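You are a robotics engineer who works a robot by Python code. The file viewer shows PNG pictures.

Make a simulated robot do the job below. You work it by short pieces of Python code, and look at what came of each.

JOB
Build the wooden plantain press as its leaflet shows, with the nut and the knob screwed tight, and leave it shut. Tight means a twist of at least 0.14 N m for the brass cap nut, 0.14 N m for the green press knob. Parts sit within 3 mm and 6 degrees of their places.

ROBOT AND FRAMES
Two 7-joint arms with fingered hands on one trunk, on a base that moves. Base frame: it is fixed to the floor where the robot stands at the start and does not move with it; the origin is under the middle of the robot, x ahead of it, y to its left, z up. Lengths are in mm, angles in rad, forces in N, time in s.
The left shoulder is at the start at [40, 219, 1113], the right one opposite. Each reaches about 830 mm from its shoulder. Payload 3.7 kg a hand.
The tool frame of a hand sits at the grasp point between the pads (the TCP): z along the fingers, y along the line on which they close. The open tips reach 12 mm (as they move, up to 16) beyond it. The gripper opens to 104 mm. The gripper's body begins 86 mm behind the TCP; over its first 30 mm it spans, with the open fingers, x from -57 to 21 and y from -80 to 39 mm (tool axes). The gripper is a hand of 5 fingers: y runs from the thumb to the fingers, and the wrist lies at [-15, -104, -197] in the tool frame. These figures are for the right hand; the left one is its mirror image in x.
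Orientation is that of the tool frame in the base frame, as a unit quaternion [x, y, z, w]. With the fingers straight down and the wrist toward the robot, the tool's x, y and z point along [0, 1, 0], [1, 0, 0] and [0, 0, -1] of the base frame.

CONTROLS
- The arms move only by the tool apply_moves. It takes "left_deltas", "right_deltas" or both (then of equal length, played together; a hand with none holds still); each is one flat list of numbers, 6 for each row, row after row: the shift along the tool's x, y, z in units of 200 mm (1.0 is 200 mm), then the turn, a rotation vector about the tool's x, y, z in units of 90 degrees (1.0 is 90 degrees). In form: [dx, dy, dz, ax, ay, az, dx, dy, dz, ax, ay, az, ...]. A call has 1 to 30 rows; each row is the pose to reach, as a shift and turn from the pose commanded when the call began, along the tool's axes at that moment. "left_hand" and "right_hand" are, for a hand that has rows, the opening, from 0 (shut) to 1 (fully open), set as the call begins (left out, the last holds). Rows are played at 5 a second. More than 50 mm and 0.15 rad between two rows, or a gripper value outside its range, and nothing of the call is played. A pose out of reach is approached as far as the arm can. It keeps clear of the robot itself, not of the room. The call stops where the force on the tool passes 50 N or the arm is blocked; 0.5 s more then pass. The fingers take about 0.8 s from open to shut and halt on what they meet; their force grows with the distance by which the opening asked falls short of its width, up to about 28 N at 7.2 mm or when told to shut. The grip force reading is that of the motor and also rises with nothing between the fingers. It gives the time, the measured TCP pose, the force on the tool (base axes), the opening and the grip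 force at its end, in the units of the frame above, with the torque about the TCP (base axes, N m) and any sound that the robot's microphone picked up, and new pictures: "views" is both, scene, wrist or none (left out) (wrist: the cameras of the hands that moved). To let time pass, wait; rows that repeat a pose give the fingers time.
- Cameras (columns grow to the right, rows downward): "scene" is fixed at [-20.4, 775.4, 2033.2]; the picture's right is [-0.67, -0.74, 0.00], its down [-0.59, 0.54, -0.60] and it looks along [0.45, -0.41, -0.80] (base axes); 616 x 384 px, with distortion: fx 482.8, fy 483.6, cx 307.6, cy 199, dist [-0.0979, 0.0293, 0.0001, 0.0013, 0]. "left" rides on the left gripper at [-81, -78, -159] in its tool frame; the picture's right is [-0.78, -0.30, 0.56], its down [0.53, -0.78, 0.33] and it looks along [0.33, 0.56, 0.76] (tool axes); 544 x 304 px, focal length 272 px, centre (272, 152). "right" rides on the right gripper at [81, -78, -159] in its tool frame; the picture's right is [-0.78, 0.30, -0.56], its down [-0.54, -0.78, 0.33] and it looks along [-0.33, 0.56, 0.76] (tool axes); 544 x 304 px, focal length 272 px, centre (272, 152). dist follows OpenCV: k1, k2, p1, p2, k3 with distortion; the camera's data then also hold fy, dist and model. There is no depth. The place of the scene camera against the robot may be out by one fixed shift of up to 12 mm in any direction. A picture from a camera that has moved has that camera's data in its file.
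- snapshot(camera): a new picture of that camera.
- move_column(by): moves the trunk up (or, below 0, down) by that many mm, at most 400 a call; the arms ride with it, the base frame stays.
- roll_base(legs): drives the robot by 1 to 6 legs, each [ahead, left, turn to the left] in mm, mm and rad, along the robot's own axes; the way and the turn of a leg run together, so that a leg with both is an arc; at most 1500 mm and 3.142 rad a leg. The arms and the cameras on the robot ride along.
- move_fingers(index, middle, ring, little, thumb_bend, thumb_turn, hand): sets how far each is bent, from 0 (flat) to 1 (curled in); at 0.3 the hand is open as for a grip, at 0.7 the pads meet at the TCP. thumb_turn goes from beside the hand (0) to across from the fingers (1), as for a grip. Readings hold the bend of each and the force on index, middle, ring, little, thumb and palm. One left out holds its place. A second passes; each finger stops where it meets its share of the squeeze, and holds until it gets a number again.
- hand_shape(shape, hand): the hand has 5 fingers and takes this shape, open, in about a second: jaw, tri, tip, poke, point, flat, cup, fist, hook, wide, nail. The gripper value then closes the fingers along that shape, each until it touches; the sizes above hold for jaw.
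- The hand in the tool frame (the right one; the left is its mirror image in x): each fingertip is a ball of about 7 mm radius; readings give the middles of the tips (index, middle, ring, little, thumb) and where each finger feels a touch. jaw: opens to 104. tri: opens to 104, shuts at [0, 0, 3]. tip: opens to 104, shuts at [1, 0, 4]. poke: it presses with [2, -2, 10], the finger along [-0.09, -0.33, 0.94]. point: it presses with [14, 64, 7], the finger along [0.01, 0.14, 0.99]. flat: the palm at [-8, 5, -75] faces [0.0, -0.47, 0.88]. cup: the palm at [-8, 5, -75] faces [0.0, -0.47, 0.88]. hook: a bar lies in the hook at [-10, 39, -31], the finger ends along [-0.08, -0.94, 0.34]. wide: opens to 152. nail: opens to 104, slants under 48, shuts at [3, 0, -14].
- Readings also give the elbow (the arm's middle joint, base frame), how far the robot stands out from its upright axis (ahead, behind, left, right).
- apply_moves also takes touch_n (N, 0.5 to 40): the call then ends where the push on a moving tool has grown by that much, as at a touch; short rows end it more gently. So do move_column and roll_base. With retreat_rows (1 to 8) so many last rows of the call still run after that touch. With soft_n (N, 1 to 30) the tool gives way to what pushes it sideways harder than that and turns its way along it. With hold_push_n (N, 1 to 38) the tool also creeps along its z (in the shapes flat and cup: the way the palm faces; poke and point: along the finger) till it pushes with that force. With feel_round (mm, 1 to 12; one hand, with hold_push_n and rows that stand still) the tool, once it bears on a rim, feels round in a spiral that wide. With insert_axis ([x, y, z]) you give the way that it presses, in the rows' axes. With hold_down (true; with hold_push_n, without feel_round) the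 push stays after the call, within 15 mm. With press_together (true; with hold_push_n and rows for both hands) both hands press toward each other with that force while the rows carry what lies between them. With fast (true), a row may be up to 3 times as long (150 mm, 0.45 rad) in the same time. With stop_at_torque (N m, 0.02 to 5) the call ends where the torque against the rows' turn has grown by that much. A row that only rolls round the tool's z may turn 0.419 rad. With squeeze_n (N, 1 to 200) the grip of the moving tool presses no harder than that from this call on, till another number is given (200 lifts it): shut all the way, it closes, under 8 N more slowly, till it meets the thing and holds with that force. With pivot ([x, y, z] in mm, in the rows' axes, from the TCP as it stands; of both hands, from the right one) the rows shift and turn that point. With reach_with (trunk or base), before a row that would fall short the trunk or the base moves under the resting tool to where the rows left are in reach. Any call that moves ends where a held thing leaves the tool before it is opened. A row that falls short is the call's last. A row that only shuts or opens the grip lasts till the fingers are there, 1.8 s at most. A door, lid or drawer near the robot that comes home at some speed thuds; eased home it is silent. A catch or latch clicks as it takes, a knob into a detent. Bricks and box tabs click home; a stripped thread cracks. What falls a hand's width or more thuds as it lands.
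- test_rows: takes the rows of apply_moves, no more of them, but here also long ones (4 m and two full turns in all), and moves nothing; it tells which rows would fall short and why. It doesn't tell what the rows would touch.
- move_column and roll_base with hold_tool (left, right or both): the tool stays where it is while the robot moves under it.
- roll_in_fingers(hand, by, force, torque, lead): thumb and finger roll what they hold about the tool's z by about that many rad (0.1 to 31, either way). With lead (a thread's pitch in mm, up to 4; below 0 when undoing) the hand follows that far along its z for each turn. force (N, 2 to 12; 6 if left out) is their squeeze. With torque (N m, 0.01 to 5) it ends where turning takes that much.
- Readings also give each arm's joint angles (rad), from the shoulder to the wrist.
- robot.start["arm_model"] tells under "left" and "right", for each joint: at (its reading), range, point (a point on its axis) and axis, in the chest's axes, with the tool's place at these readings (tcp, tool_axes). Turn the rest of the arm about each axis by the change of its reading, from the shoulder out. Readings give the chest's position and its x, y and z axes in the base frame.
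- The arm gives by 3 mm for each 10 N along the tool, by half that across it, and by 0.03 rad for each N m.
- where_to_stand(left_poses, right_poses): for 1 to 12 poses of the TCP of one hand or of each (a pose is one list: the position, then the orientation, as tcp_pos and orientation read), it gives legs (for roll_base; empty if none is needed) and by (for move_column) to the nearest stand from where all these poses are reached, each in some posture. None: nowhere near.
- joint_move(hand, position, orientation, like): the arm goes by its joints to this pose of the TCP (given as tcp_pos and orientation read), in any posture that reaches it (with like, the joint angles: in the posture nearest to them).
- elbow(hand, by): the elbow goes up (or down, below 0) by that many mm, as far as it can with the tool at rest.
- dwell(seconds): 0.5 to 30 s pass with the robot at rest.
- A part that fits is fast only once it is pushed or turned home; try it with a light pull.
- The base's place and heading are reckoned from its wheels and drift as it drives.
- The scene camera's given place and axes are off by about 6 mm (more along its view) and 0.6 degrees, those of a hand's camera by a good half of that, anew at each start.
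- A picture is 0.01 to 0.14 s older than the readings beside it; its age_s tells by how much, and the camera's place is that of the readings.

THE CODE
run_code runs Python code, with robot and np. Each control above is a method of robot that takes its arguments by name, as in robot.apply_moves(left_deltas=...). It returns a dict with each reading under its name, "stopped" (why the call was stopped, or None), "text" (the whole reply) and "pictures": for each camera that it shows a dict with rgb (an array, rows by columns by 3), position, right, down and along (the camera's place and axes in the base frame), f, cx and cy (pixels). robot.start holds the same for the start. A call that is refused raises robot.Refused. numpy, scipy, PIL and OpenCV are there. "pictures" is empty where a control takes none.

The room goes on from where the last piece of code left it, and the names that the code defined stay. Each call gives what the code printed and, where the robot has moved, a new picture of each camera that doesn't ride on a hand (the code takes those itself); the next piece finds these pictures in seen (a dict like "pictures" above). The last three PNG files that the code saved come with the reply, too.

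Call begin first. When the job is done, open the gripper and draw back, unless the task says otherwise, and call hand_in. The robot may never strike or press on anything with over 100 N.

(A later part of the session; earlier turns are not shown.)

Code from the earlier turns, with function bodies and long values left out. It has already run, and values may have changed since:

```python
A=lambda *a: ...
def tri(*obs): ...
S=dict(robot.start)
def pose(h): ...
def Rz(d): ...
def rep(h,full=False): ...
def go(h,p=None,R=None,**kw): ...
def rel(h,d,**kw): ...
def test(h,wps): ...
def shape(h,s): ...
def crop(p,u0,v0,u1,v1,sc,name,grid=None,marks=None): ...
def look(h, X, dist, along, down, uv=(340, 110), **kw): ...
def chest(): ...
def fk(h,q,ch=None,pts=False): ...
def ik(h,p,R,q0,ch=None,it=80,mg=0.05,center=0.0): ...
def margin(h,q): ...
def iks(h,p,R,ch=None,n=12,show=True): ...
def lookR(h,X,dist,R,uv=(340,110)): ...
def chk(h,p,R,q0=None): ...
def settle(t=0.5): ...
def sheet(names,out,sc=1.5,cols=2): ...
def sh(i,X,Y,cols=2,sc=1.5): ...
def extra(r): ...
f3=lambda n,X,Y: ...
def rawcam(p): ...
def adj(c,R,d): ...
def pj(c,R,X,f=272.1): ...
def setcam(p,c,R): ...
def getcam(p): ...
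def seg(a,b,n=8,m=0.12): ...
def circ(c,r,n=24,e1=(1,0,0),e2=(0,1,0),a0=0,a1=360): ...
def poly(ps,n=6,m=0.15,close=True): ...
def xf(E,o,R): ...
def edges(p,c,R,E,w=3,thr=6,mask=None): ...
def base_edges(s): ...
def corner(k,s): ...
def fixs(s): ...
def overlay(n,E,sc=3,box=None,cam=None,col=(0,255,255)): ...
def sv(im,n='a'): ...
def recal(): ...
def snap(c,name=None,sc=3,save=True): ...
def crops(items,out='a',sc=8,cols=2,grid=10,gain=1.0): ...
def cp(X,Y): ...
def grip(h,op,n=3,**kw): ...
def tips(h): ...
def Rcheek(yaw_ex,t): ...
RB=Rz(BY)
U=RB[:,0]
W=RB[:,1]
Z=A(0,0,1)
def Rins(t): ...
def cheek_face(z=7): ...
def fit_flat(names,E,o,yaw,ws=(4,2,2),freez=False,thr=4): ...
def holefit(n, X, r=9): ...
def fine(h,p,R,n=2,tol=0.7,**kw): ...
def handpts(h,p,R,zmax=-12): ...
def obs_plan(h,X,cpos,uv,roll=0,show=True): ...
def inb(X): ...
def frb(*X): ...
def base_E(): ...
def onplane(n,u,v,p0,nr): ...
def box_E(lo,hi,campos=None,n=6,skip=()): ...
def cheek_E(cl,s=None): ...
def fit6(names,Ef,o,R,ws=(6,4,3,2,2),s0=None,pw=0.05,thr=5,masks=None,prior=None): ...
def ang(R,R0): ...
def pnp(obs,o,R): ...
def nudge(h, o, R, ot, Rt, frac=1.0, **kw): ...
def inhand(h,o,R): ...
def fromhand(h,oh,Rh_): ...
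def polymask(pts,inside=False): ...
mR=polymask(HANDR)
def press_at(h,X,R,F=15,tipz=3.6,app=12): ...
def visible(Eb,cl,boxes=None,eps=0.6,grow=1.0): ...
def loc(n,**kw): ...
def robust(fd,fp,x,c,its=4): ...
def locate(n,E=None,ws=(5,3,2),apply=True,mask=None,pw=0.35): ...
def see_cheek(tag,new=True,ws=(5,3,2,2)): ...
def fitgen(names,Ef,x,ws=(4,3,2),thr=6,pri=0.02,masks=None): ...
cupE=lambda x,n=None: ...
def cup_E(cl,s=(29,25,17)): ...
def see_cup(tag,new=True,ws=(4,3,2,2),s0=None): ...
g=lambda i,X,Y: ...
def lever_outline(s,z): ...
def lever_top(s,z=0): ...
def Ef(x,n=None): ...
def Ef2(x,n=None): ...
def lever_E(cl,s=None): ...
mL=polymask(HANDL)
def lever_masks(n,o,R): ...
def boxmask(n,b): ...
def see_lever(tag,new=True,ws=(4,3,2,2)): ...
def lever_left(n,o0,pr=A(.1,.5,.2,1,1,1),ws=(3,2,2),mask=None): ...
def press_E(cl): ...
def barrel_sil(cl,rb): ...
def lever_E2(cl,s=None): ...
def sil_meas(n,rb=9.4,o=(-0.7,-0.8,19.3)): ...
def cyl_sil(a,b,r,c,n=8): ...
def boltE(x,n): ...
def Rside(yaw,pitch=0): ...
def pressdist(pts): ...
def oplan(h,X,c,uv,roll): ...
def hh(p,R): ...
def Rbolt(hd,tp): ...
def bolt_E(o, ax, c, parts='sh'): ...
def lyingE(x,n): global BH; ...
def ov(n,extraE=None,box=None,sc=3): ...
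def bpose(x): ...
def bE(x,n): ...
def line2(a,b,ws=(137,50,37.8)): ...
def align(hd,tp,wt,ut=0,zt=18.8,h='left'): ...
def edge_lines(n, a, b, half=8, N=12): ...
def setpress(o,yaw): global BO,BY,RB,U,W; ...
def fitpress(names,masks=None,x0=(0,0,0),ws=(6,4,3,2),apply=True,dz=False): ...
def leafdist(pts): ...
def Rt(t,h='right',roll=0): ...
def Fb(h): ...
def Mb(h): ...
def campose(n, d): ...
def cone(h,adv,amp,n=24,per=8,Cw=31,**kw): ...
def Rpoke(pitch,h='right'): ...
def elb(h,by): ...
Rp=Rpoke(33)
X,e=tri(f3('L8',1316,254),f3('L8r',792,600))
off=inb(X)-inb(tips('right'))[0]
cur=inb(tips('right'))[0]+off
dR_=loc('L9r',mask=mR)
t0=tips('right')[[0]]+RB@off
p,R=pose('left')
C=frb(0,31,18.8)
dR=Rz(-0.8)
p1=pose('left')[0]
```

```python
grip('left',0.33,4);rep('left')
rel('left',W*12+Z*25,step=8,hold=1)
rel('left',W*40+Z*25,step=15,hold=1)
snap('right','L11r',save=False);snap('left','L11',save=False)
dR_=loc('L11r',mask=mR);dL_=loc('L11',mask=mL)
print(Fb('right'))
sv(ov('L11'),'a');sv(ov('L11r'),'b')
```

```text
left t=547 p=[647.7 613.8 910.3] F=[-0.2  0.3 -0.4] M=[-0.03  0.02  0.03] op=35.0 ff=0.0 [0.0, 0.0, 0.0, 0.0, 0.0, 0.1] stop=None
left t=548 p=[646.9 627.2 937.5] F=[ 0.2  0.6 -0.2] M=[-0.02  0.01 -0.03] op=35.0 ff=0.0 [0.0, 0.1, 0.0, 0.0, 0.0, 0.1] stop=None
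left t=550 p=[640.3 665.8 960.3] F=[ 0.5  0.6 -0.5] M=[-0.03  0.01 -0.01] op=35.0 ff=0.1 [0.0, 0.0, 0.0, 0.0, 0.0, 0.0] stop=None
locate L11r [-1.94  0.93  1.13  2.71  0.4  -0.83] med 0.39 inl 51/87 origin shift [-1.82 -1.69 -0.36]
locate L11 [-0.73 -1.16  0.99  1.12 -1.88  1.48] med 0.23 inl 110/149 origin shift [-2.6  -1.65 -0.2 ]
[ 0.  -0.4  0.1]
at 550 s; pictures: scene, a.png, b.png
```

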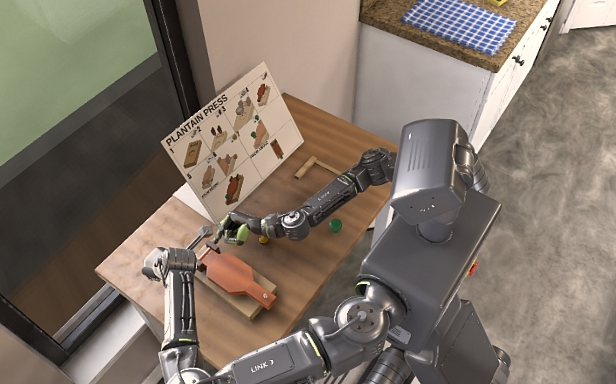

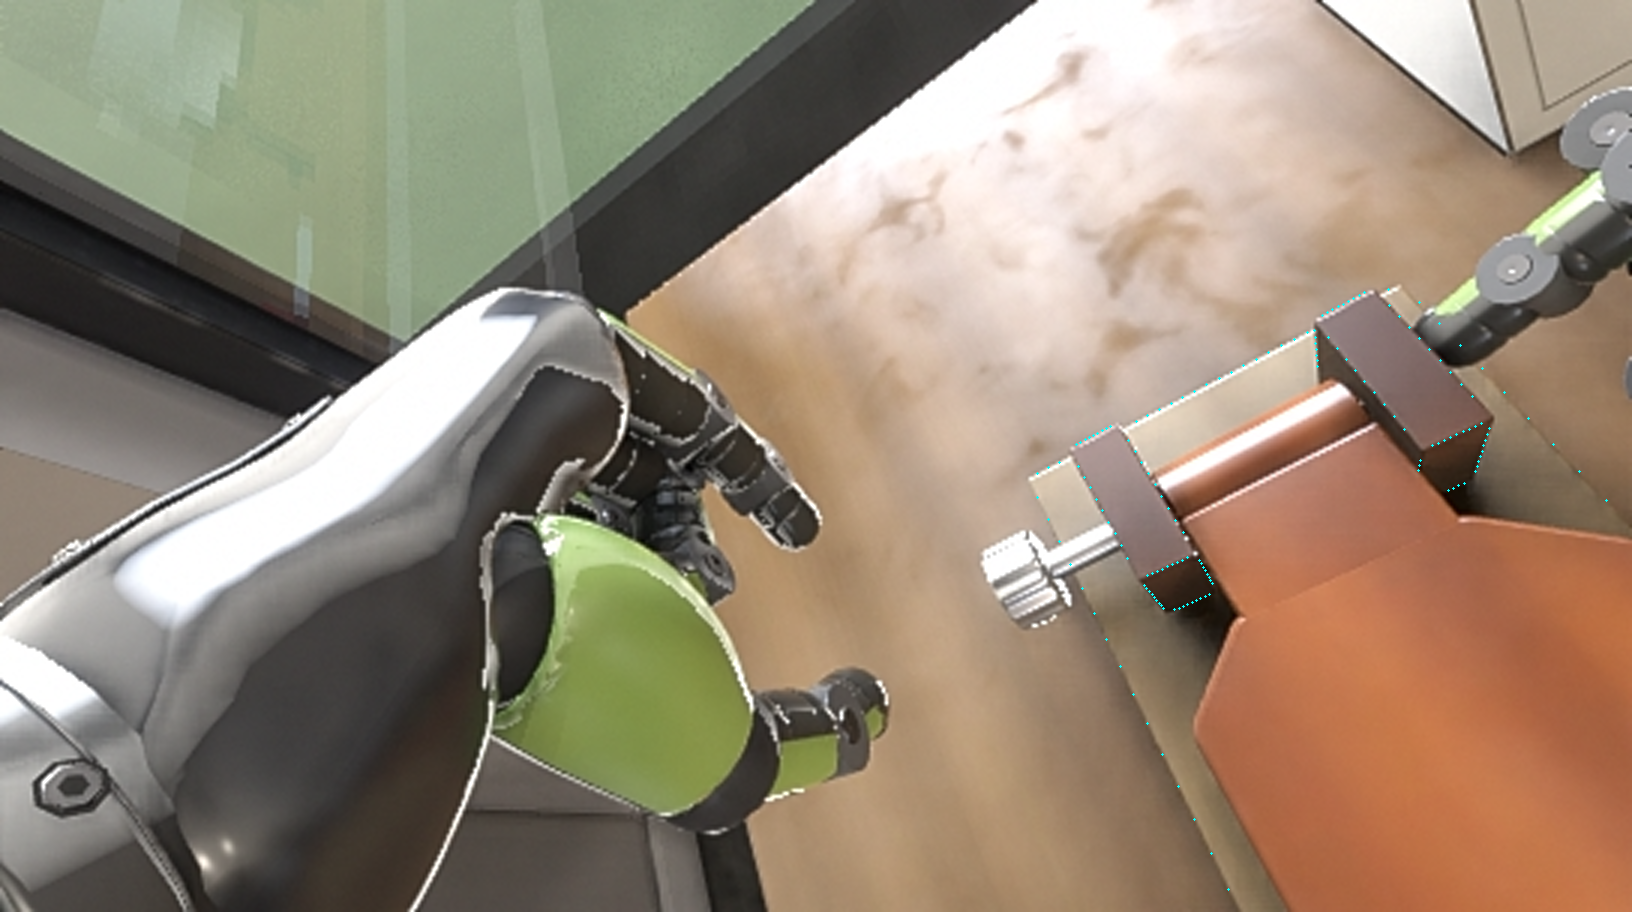

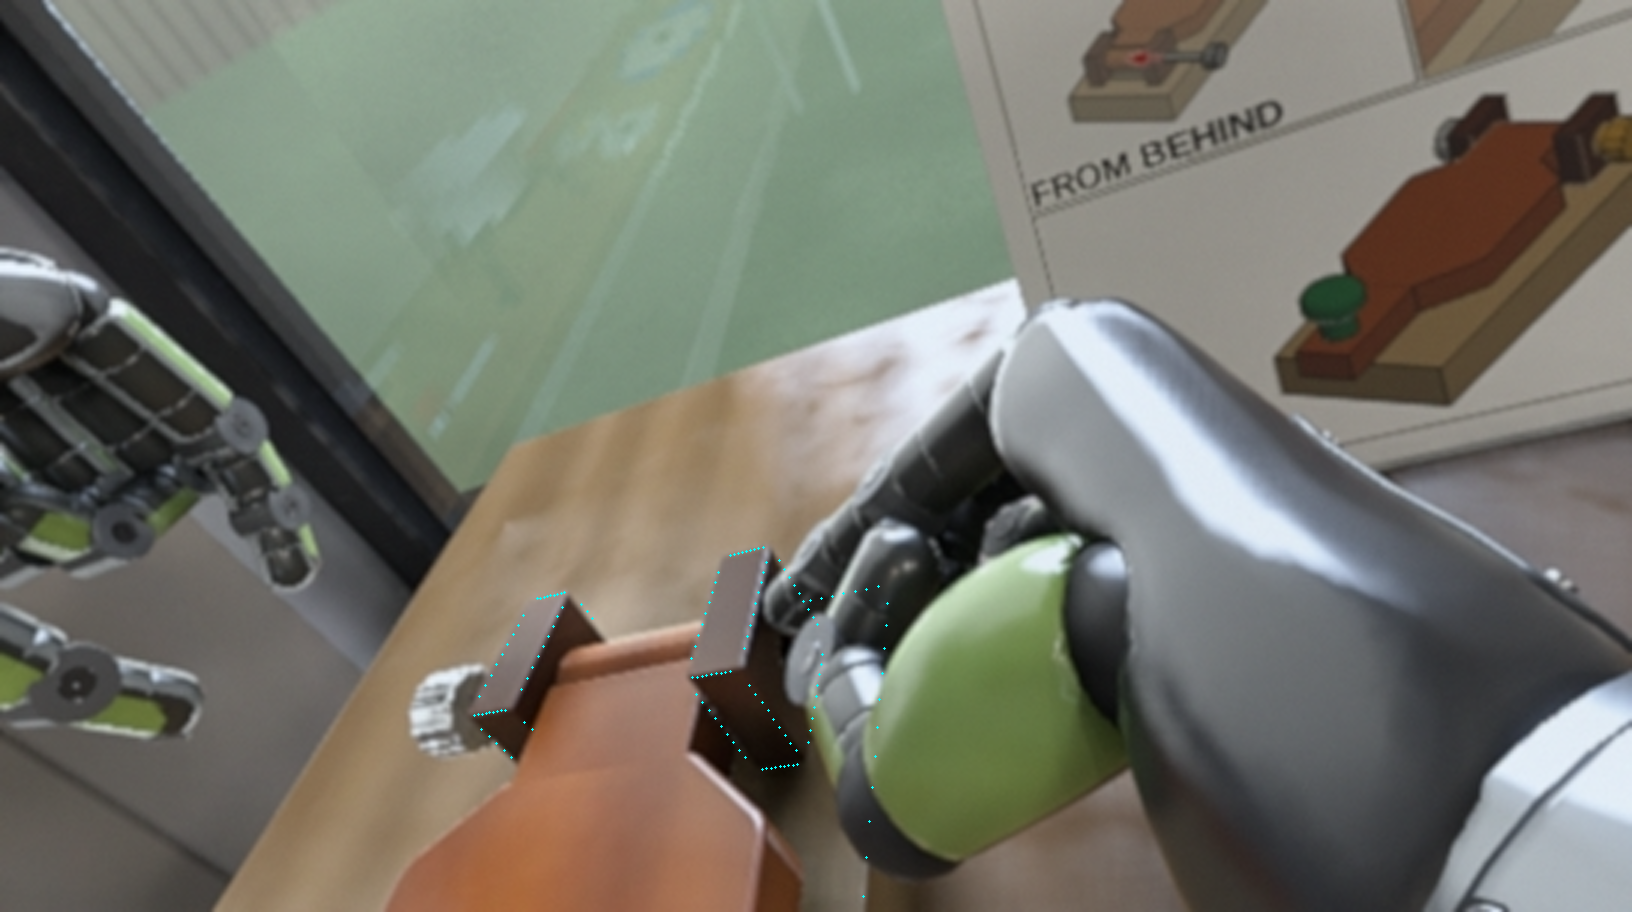

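```python
def bE2(x,n): return bolt_E(frb(x[0],x[1],x[2]),-W,getcam(n)[0],'he')
xh=fitgen(['L11','L11r'],bE2,A([0,65,18.8]),ws=(5,3,2))
crops([('L11',355,185,40,30,bE2(xh,'L11')),('L11r',160,235,40,30,bE2(xh,'L11r'))],sc=10,cols=2,gain=1.2)
rel('left',W*25+Z*35,step=20,hold=1)
shape('left','poke');rep('left',True)
RpL=Rpoke(35,'left');pL=frb(0,105,55)-RpL@A(-2,-2,3);chk('left',pL,RpL);test('left',[(pL,RpL)])
pL2=frb(0,60,19)-RpL@A(-2,-2,3);hp=handpts('left',pL2,RpL);print(inb(hp)[:,2].min(),inb(hp[-2:]));chk('left',pL2,RpL)
```

```text
fitgen [-0.89 64.52 20.34] med 0.41 inl 27/41
left t=551 p=[637.1 691.5 997. ] F=[0.5 0.5 0.6] M=[ 0.   -0.02 -0.01] op=35.0 ff=0.0 [0.1, 0.1, 0.0, 0.1, 0.0, 0.1] stop=None
left t=553 p=[636.9 691.5 997.3] F=[ 0.7 -0.4 -0.3] M=[-0.02  0.02  0.01] op=0.0 ff=0.0 [0.0, 0.0, 0.1, 0.0, 0.0, 0.1] stop=None
  R cols [[-0.223, 0.973, -0.054], [0.975, 0.223, -0.003], [0.009, -0.053, -0.999]] 
  q [1.599, 1.148, -1.611, 1.82, 1.162, -1.042, 0.824] elb [258.0, 799.9, 1199.3] 
  tips [[-2.6, 6.3, 5.5], [9.2, -4.1, -45.0], [24.8, -8.3, -51.5], [39.1, -8.9, -53.9], [-10.8, 1.9, -39.0]]
  chk [645. 675. 944.] e 0.000 q [ 0.14  0.77 -0.02  1.6   1.7  -0.67  0.15] m 0.91 elb [175. 723. 974.] wr [ 460.  787. 1003.]
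every row is in reach
left fingertips at the last pose, as now bent (base frame): [[651.0, 672.0, 944.0], [619.0, 711.0, 955.0], [612.0, 721.0, 943.0], [608.0, 731.0, 933.0], [628.0, 699.0, 971.0]]
-19.28565534442691 [[-161.43  205.78   77.15]
 [-127.43  133.74  147.78]]
  chk [652. 630. 908.] e 0.000 q [ 0.81  1.18 -1.35  1.63  0.87  0.22  1.46] m 0.89 elb [ 214.  797. 1103.] wr [468. 742. 967.]
at 553 s; pictures: scene, a.png
```

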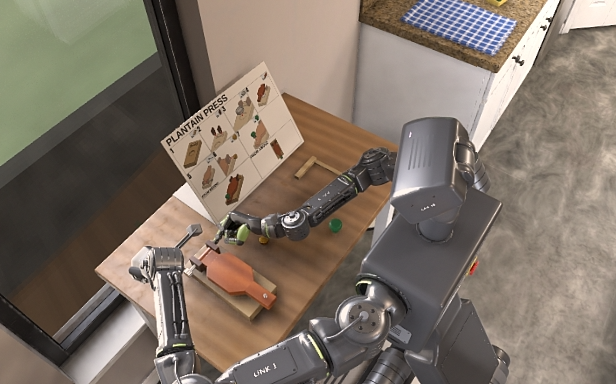

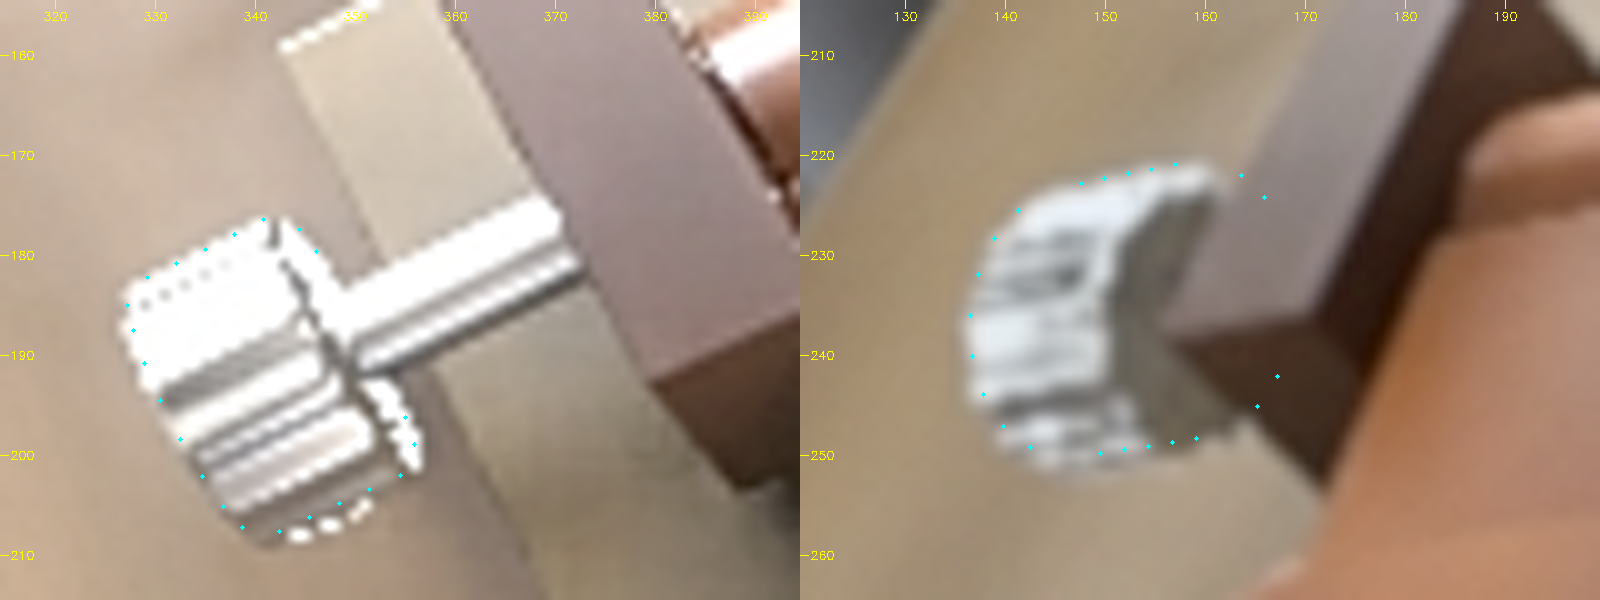

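```python
RpL=Rpoke(38,'left');tL=A(-2.6,4,4.5)
pL=frb(0,110,60)-RpL@tL
go('left',pL,RpL,step=20,ast=0.1,hold=1);rep('left',True)
tL=A(S['left_fingertips'][0])
go('left',frb(-1.5,93,23)-RpL@tL,RpL,step=8,hold=2);rep('left',True)
snap('right','L12r',save=False);snap('left','L12',save=False)
dR_=loc('L12r',mask=mR);dL_=loc('L12',mask=mL)
t0=tips('left')[[0]]-RB@dL_;print(inb(t0))
sv(ov('L12',t0),'a');sv(ov('L12r',t0),'b')
```

```text
left t=555 p=[635.5 678.  947.7] F=[ 0.   1.1 -0.5] M=[ 0.03 -0.01  0.04] op=0.0 ff=0.2 [0.0, 0.0, 0.0, 0.0, 0.0, 0.0] stop=None
left t=555 p=[635.5 678.  947.7] F=[ 0.   1.1 -0.5] M=[ 0.03 -0.01  0.04] op=0.0 ff=0.2 [0.0, 0.0, 0.0, 0.0, 0.0, 0.0] stop=None
  R cols [[-0.062, 0.539, -0.84], [0.887, 0.415, 0.201], [0.457, -0.733, -0.504]] 
  q [0.447, 1.236, -0.771, 1.658, 2.67, -0.232, -0.438] elb [170.6, 798.9, 1098.8] 
  tips [[-3.6, -0.4, 3.3], [9.3, -3.5, -46.3], [25.5, -6.7, -55.9], [38.2, -8.5, -61.0], [-6.1, -2.5, -41.0]]
left t=557 p=[646.1 663.6 911.6] F=[ 0.5 -0.2  0.2] M=[-0.01 -0.01 -0.01] op=0.0 ff=0.1 [0.0, 0.0, 0.0, 0.0, 0.0, 0.0] stop=None
left t=557 p=[646.1 663.6 911.6] F=[ 0.5 -0.2  0.2] M=[-0.01 -0.01 -0.01] op=0.0 ff=0.1 [0.0, 0.0, 0.0, 0.0, 0.0, 0.0] stop=None
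  R cols [[-0.062, 0.539, -0.84], [0.887, 0.415, 0.201], [0.457, -0.733, -0.504]] 
  q [0.351, 1.105, -0.667, 1.597, 2.473, -0.246, -0.361] elb [178.0, 783.5, 1056.7] 
  tips [[-3.6, -0.4, 3.3], [9.3, -3.5, -46.3], [25.5, -6.7, -55.9], [38.2, -8.5, -61.0], [-6.1, -2.5, -41.0]]
locate L12r [-1.66  0.43  0.01  2.3   1.05  0.04] med 0.33 inl 58/94 origin shift [-1.2  -0.72 -0.97]
locate L12 [ 0.07 -3.08 -0.1   0.16  0.16  0.82] med 0.21 inl 105/124 origin shift [-1.71 -0.56 -2.37]
[[ 2.86 93.75 25.91]]
at 557 s; pictures: scene, a.png, b.png
```

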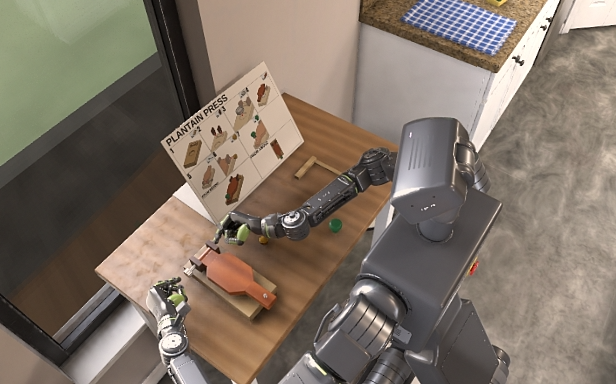

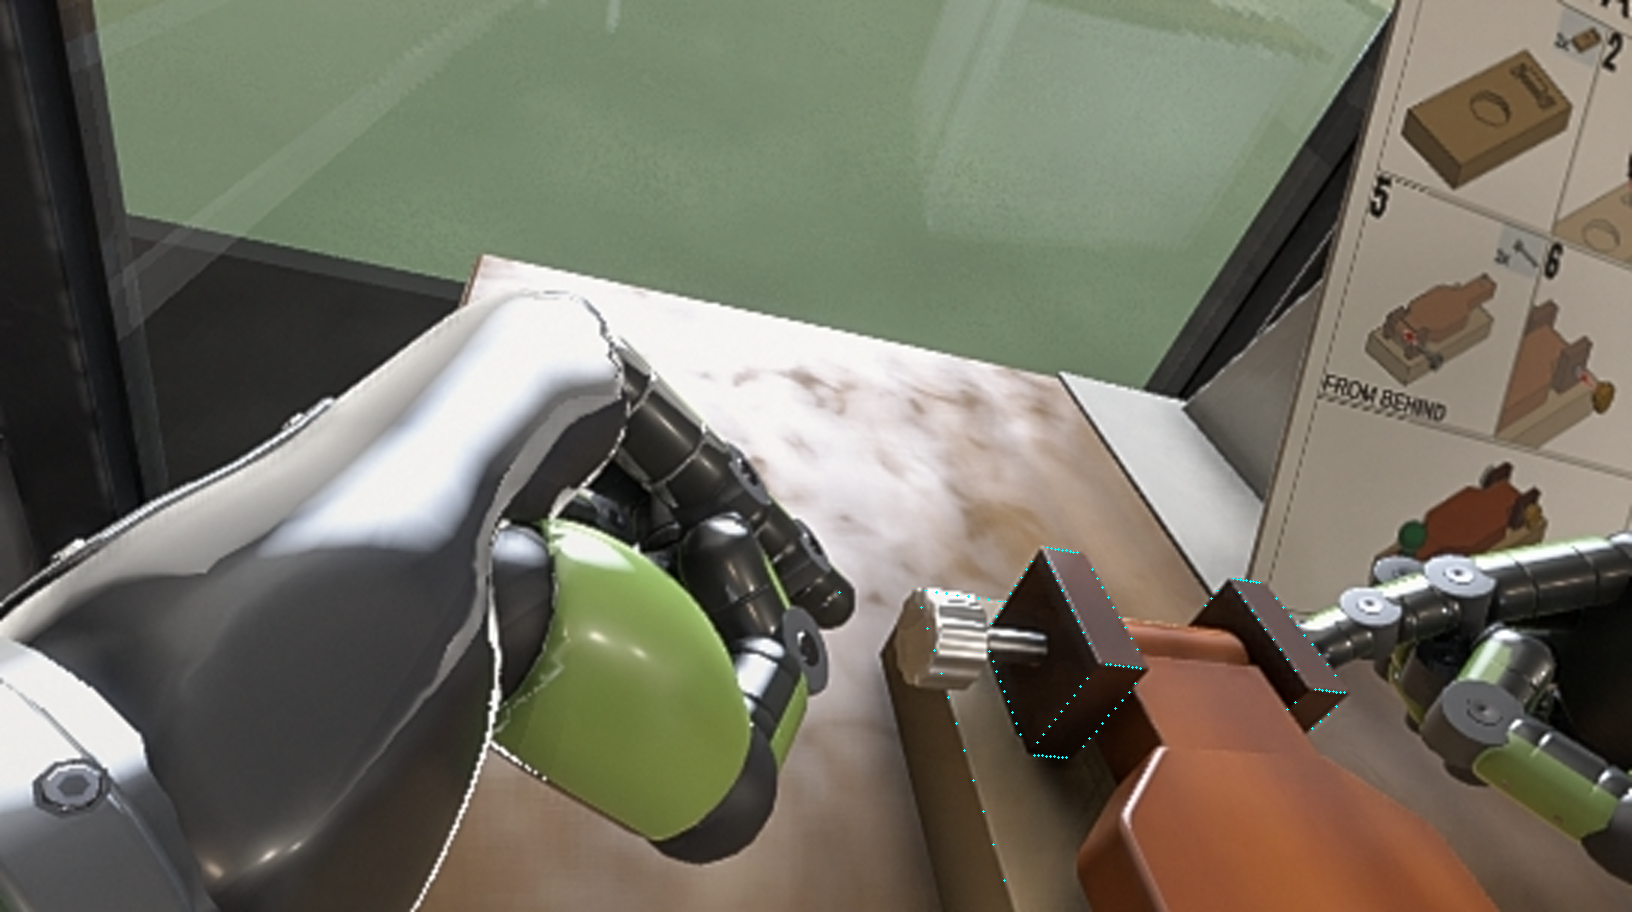

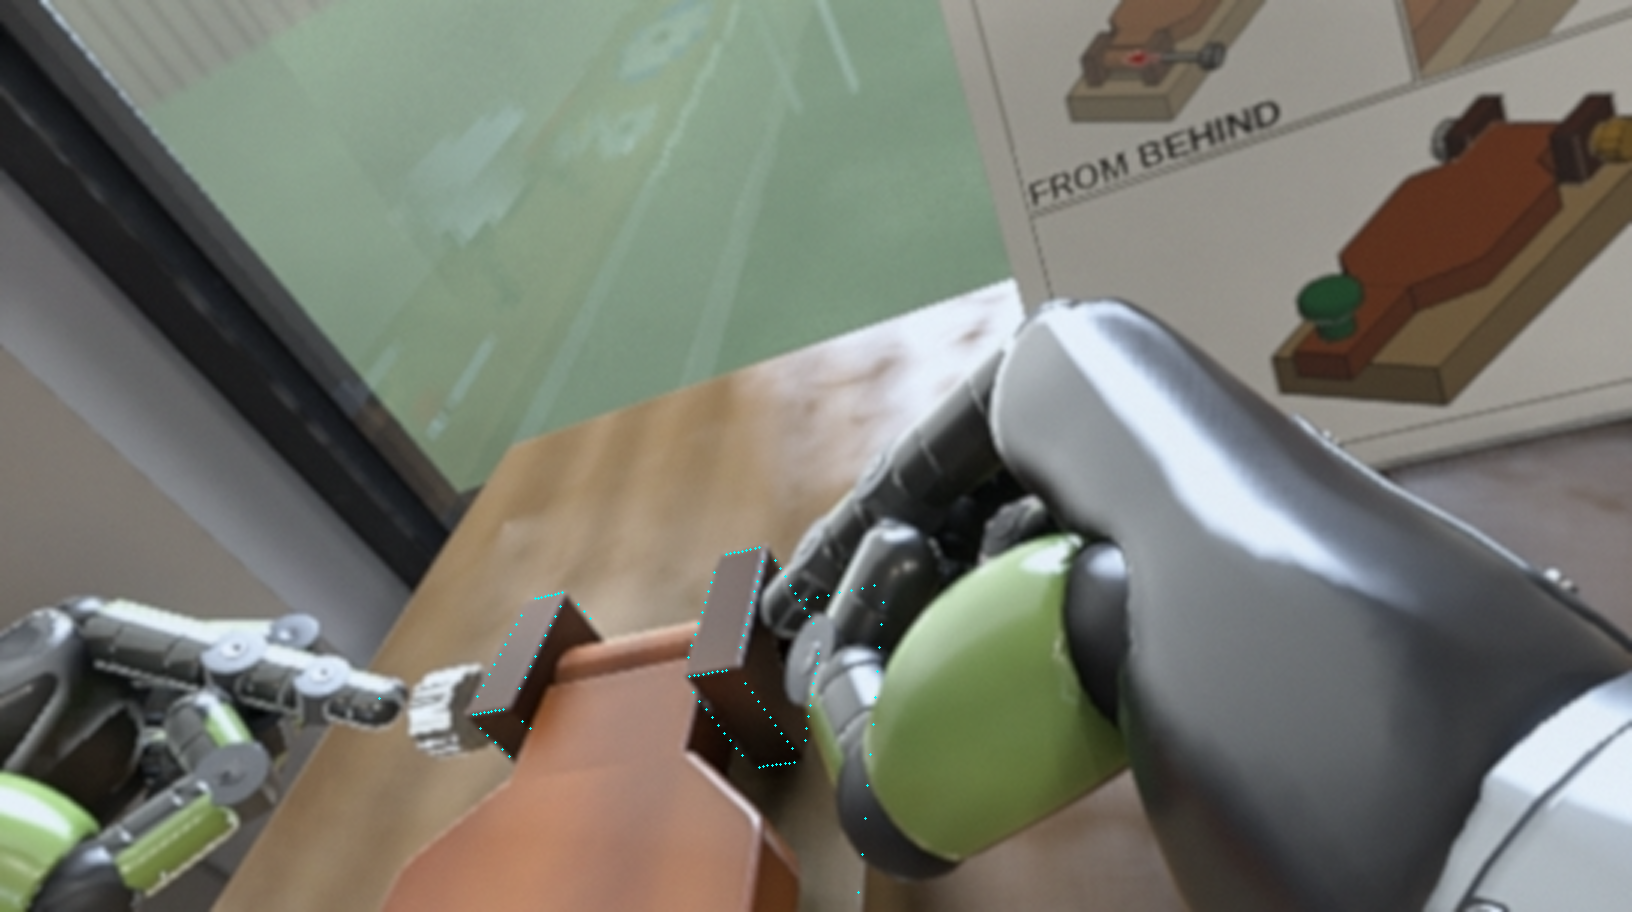

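```python
rel('left',RB@A(-1.5,-12,-4.5),step=3,hold=1)
p1=pose('left')[0];tot=0
for i in range(12):
    r=rel('left',-W*2,step=0.5,hold=2,touch_n=8,q=True);tot+=2
    print(tot,inb(tips('left'))[0]-dL_,Fb('left'),Fb('right'),S['left_fingertips'][0])
    if Fb('left')[1]>12 or r['stopped']: break
snap('right','L13r',save=False);snap('left','L13',save=False)
crops([('L13r',200,220,100,55),('L13',330,205,100,55)],sc=7,cols=1,gain=1.3)
```

```text
left t=559 p=[645.4 650.5 905.3] F=[-0.8  0.5  0. ] M=[ 0.   -0.02 -0.03] op=0.0 ff=0.0 [0.0, 0.0, 0.0, 0.1, 0.0, 0.1] stop=None
2 [-0.32 78.78 20.11] [-0.7  0.7 -0.3] [-0.5 -0.1 -0.5] [-3.6, -0.4, 3.3]
4 [ 0.8  76.45 19.41] [-0.4  1.2 -0.8] [-0.4 -0.   0.1] [-3.6, -0.4, 3.3]
6 [ 0.03 73.74 21.11] [-0.8 -0.1 -0.1] [0.5 0.4 0.1] [-3.6, -0.4, 3.3]
8 [-0.7  73.06 20.01] [-0.5  0.3  0. ] [-0.4  0.9  0.3] [-3.6, -0.4, 3.3]
10 [ 0.86 71.47 20.21] [ 0.1 -0.2 -0.4] [ 0.1 -0.  -1.4] [-3.6, -0.4, 3.3]
12 [-0.68 69.   21.53] [ 0.3  0.6 -0.5] [-0.3 -0.5  0. ] [-3.6, -0.4, 3.3]
14 [-0.02 67.56 19.11] [0.1 0.6 0.2] [ 0.1 -0.2  0.3] [-3.6, -0.4, 3.3]
16 [-0.59 64.82 20.52] [-0.3  0.1  0.7] [ 0.7  0.4 -0.8] [-3.6, -0.4, 3.3]
18 [ 0.43 62.52 21.12] [-0.5 -1.5 -0.8] [-0.1 -0.3  0.8] [-3.6, -0.4, 3.3]
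20 [ 2.35 61.27 19.92] [-0.1  0.4 -0.7] [-0.1 -0.3 -0.6] [-3.6, -0.4, 3.3]
22 [ 0.2  58.19 20.01] [-0.2 -0.1 -0.1] [-0.4 -0.8  0.5] [-3.6, -0.4, 3.3]
24 [ 1.22 59.52 20.04] [0.2 1.9 0.5] [-0.5 -0.9  0.1] [-1.6, 0.6, 2.9]
at 579 s; pictures: scene, a.png
```

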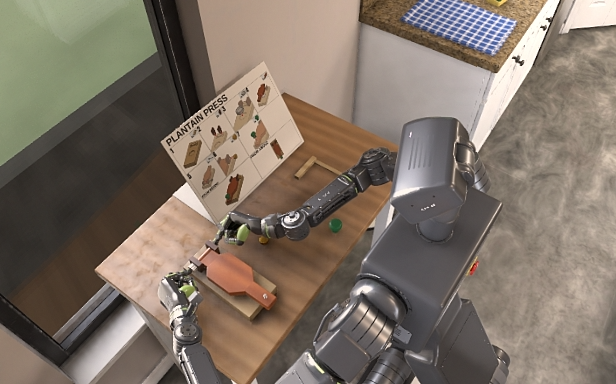

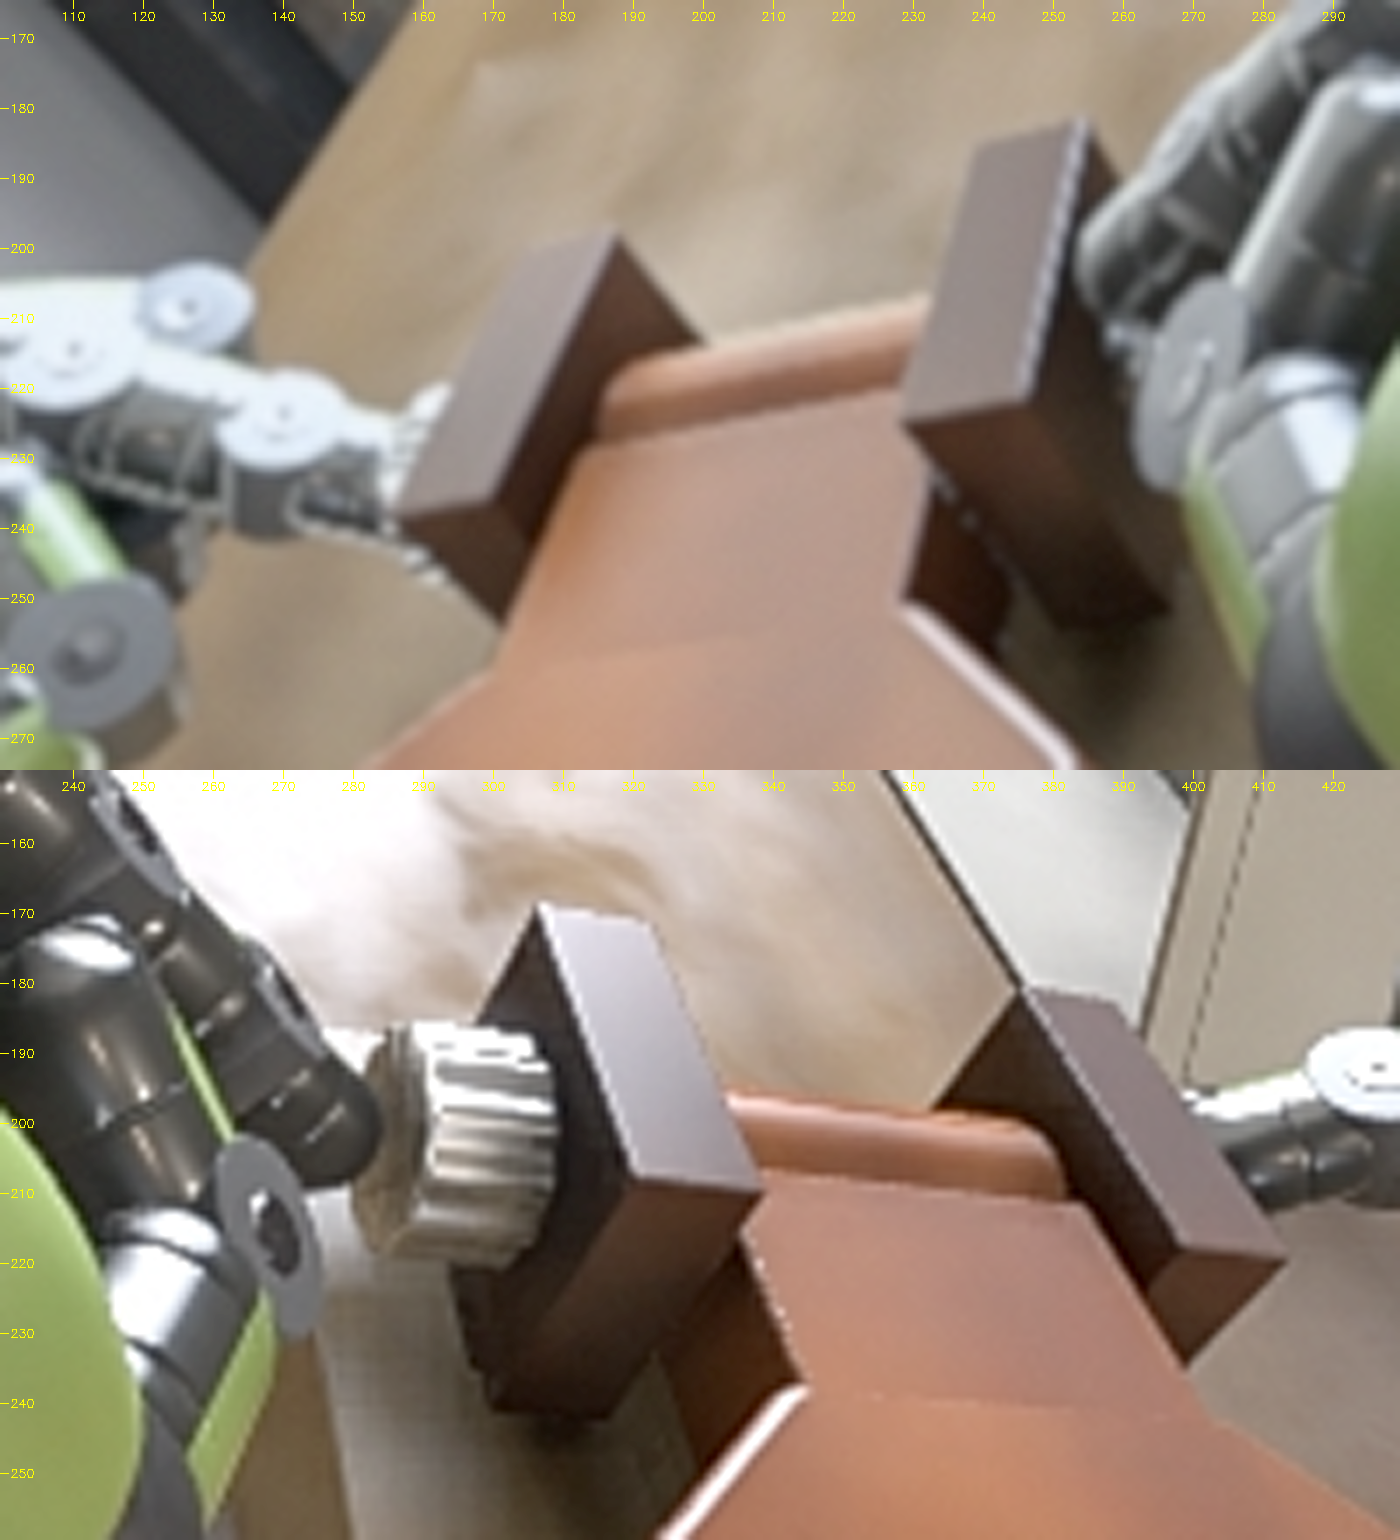

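```python
for i in range(5):
    r=rel('left',-W*2,step=0.5,hold=2,touch_n=8,q=True);tot+=2
    print(tot,inb(tips('left'))[0]-dL_,Fb('left'),Fb('right'),S['left_fingertips'][0],S['right_fingertips'][0])
    if Fb('left')[1]>9 or r['stopped']: break
snap('right','L14r',save=False);snap('left','L14',save=False)
crops([('L14r',200,220,100,55),('L14',330,205,100,55)],sc=7,cols=1,gain=1.3)
```

```text
26 [ 2.   56.96 18.93] [0.4 2.7 0. ] [ 0.2 -1.2 -0.8] [-1.6, 0.6, 2.9] [3.0, -0.9, 3.0]
28 [ 3.04 56.15 19.2 ] [-0.7  5.   1. ] [ 0.4 -2.7  0.4] [-1.7, 1.0, 3.1] [2.6, 2.3, 4.0]
30 [ 1.42 56.16 18.39] [ 0.3  5.2 -1.2] [ 0.8 -4.1  0.7] [-1.6, -0.3, 3.2] [1.5, 0.1, 3.2]
32 [ 3.7  55.41 20.02] [-1.3  7.  -0.1] [ 0.4 -7.1  1.1] [-1.8, 2.5, 3.8] [1.7, 0.9, 2.6]
34 [ 1.08 50.56 19.45] [-1.7  9.4  0.4] [  3.9 -12.6  -1.7] [-2.1, -1.3, 2.9] [5.1, -5.6, 0.9]
at 588 s; pictures: scene, a.png
```

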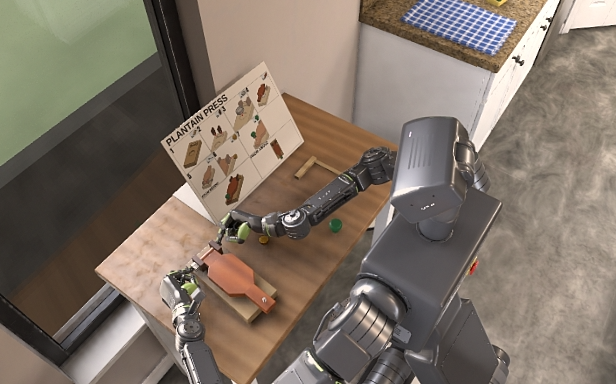

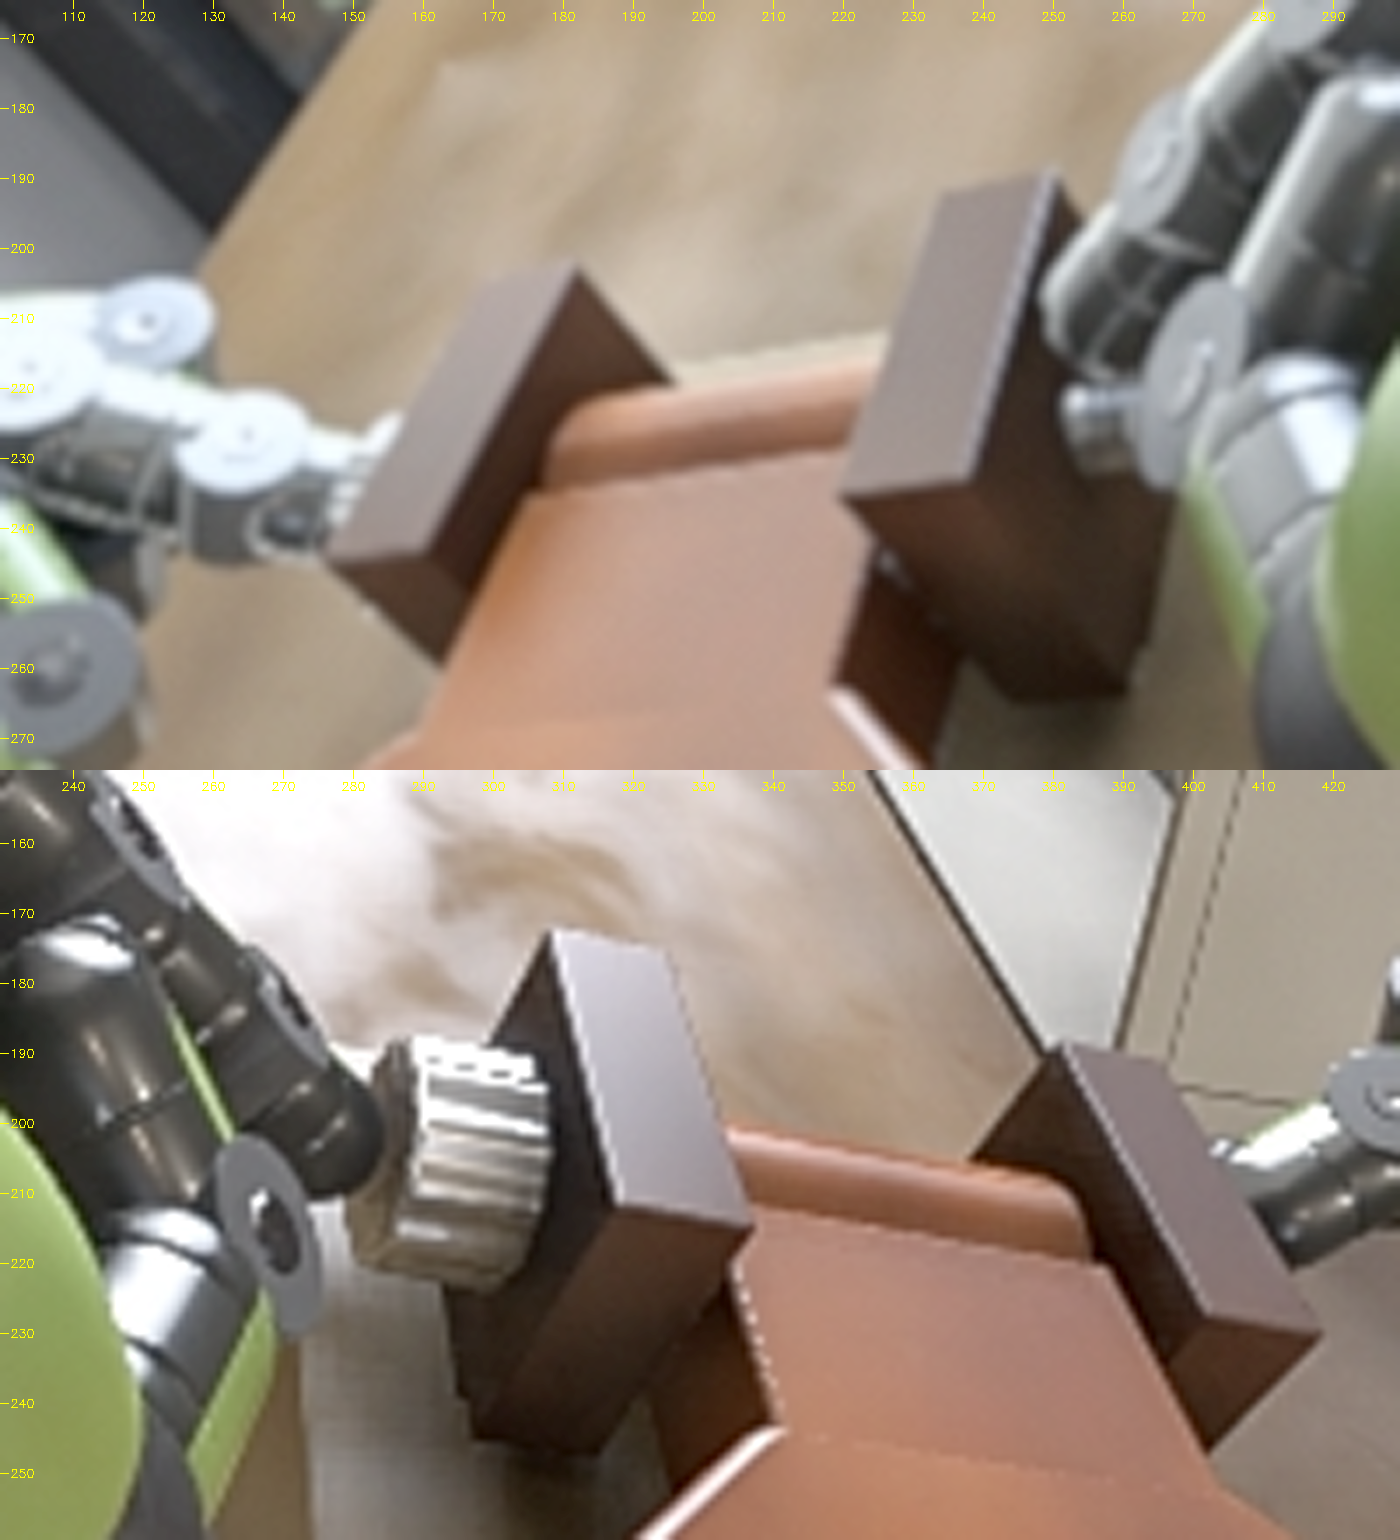

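```python
rel('left',W*10,step=1.5,hold=1)
rel('right',-W*12+Z*6,step=4,hold=1)
rel('left',W*25+Z*20,step=10,hold=1)
rel('right',-W*20+Z*15-U*10,step=10,hold=1);rep('right',True)
snap('right','L15r',save=False);snap('left','L15',save=False)
campose('L15r',(-1.2,-0.7,-1.0));campose('L15',(-1.5,-0.5,-2.2))
sv(ov('L15'),'a');sv(ov('L15r'),'b')
```

```text
left t=590 p=[650.8 627.  906.6] F=[ 0.5 -0.5 -1. ] M=[-0.03  0.   -0.03] op=0.0 ff=0.0 [0.4, 0.1, 0.0, 0.1, 0.1, 0.0] stop=None
right t=592 p=[673.  506.3 926.6] F=[-0.6  0.2 -0.1] M=[-0.01 -0.03  0.02] op=0.3 ff=0.1 [0.0, 0.0, 0.0, 0.0, 0.1, 0.0] stop=None
left t=593 p=[646.3 650.4 926.4] F=[ 0.3  0.3 -1. ] M=[-0.03 -0.01 -0.01] op=0.0 ff=0.1 [0.0, 0.0, 0.0, 0.1, 0.1, 0.0] stop=None
right t=594 p=[665.3 483.7 940.3] F=[ 1.  -0.1  0. ] M=[ 0.01 -0.02  0.  ] op=0.3 ff=0.1 [0.0, 0.1, 0.0, 0.1, 0.0, 0.0] stop=None
right t=594 p=[665.3 483.7 940.3] F=[ 1.  -0.1  0. ] M=[ 0.01 -0.02  0.  ] op=0.3 ff=0.1 [0.0, 0.1, 0.0, 0.1, 0.0, 0.0] stop=None
  R cols [[-0.118, 0.454, 0.883], [0.979, -0.096, 0.18], [0.167, 0.886, -0.433]] 
  q [0.901, 0.387, -1.45, 1.782, -0.332, -0.862, 2.525] elb [514.6, 16.9, 1013.9] 
  tips [[2.0, -1.4, 2.1], [-8.9, -2.8, -47.1], [-24.5, -9.0, -55.5], [-36.6, -9.5, -61.0], [6.0, -3.3, -40.7]]
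at 594 s; pictures: scene, a.png, b.png
```

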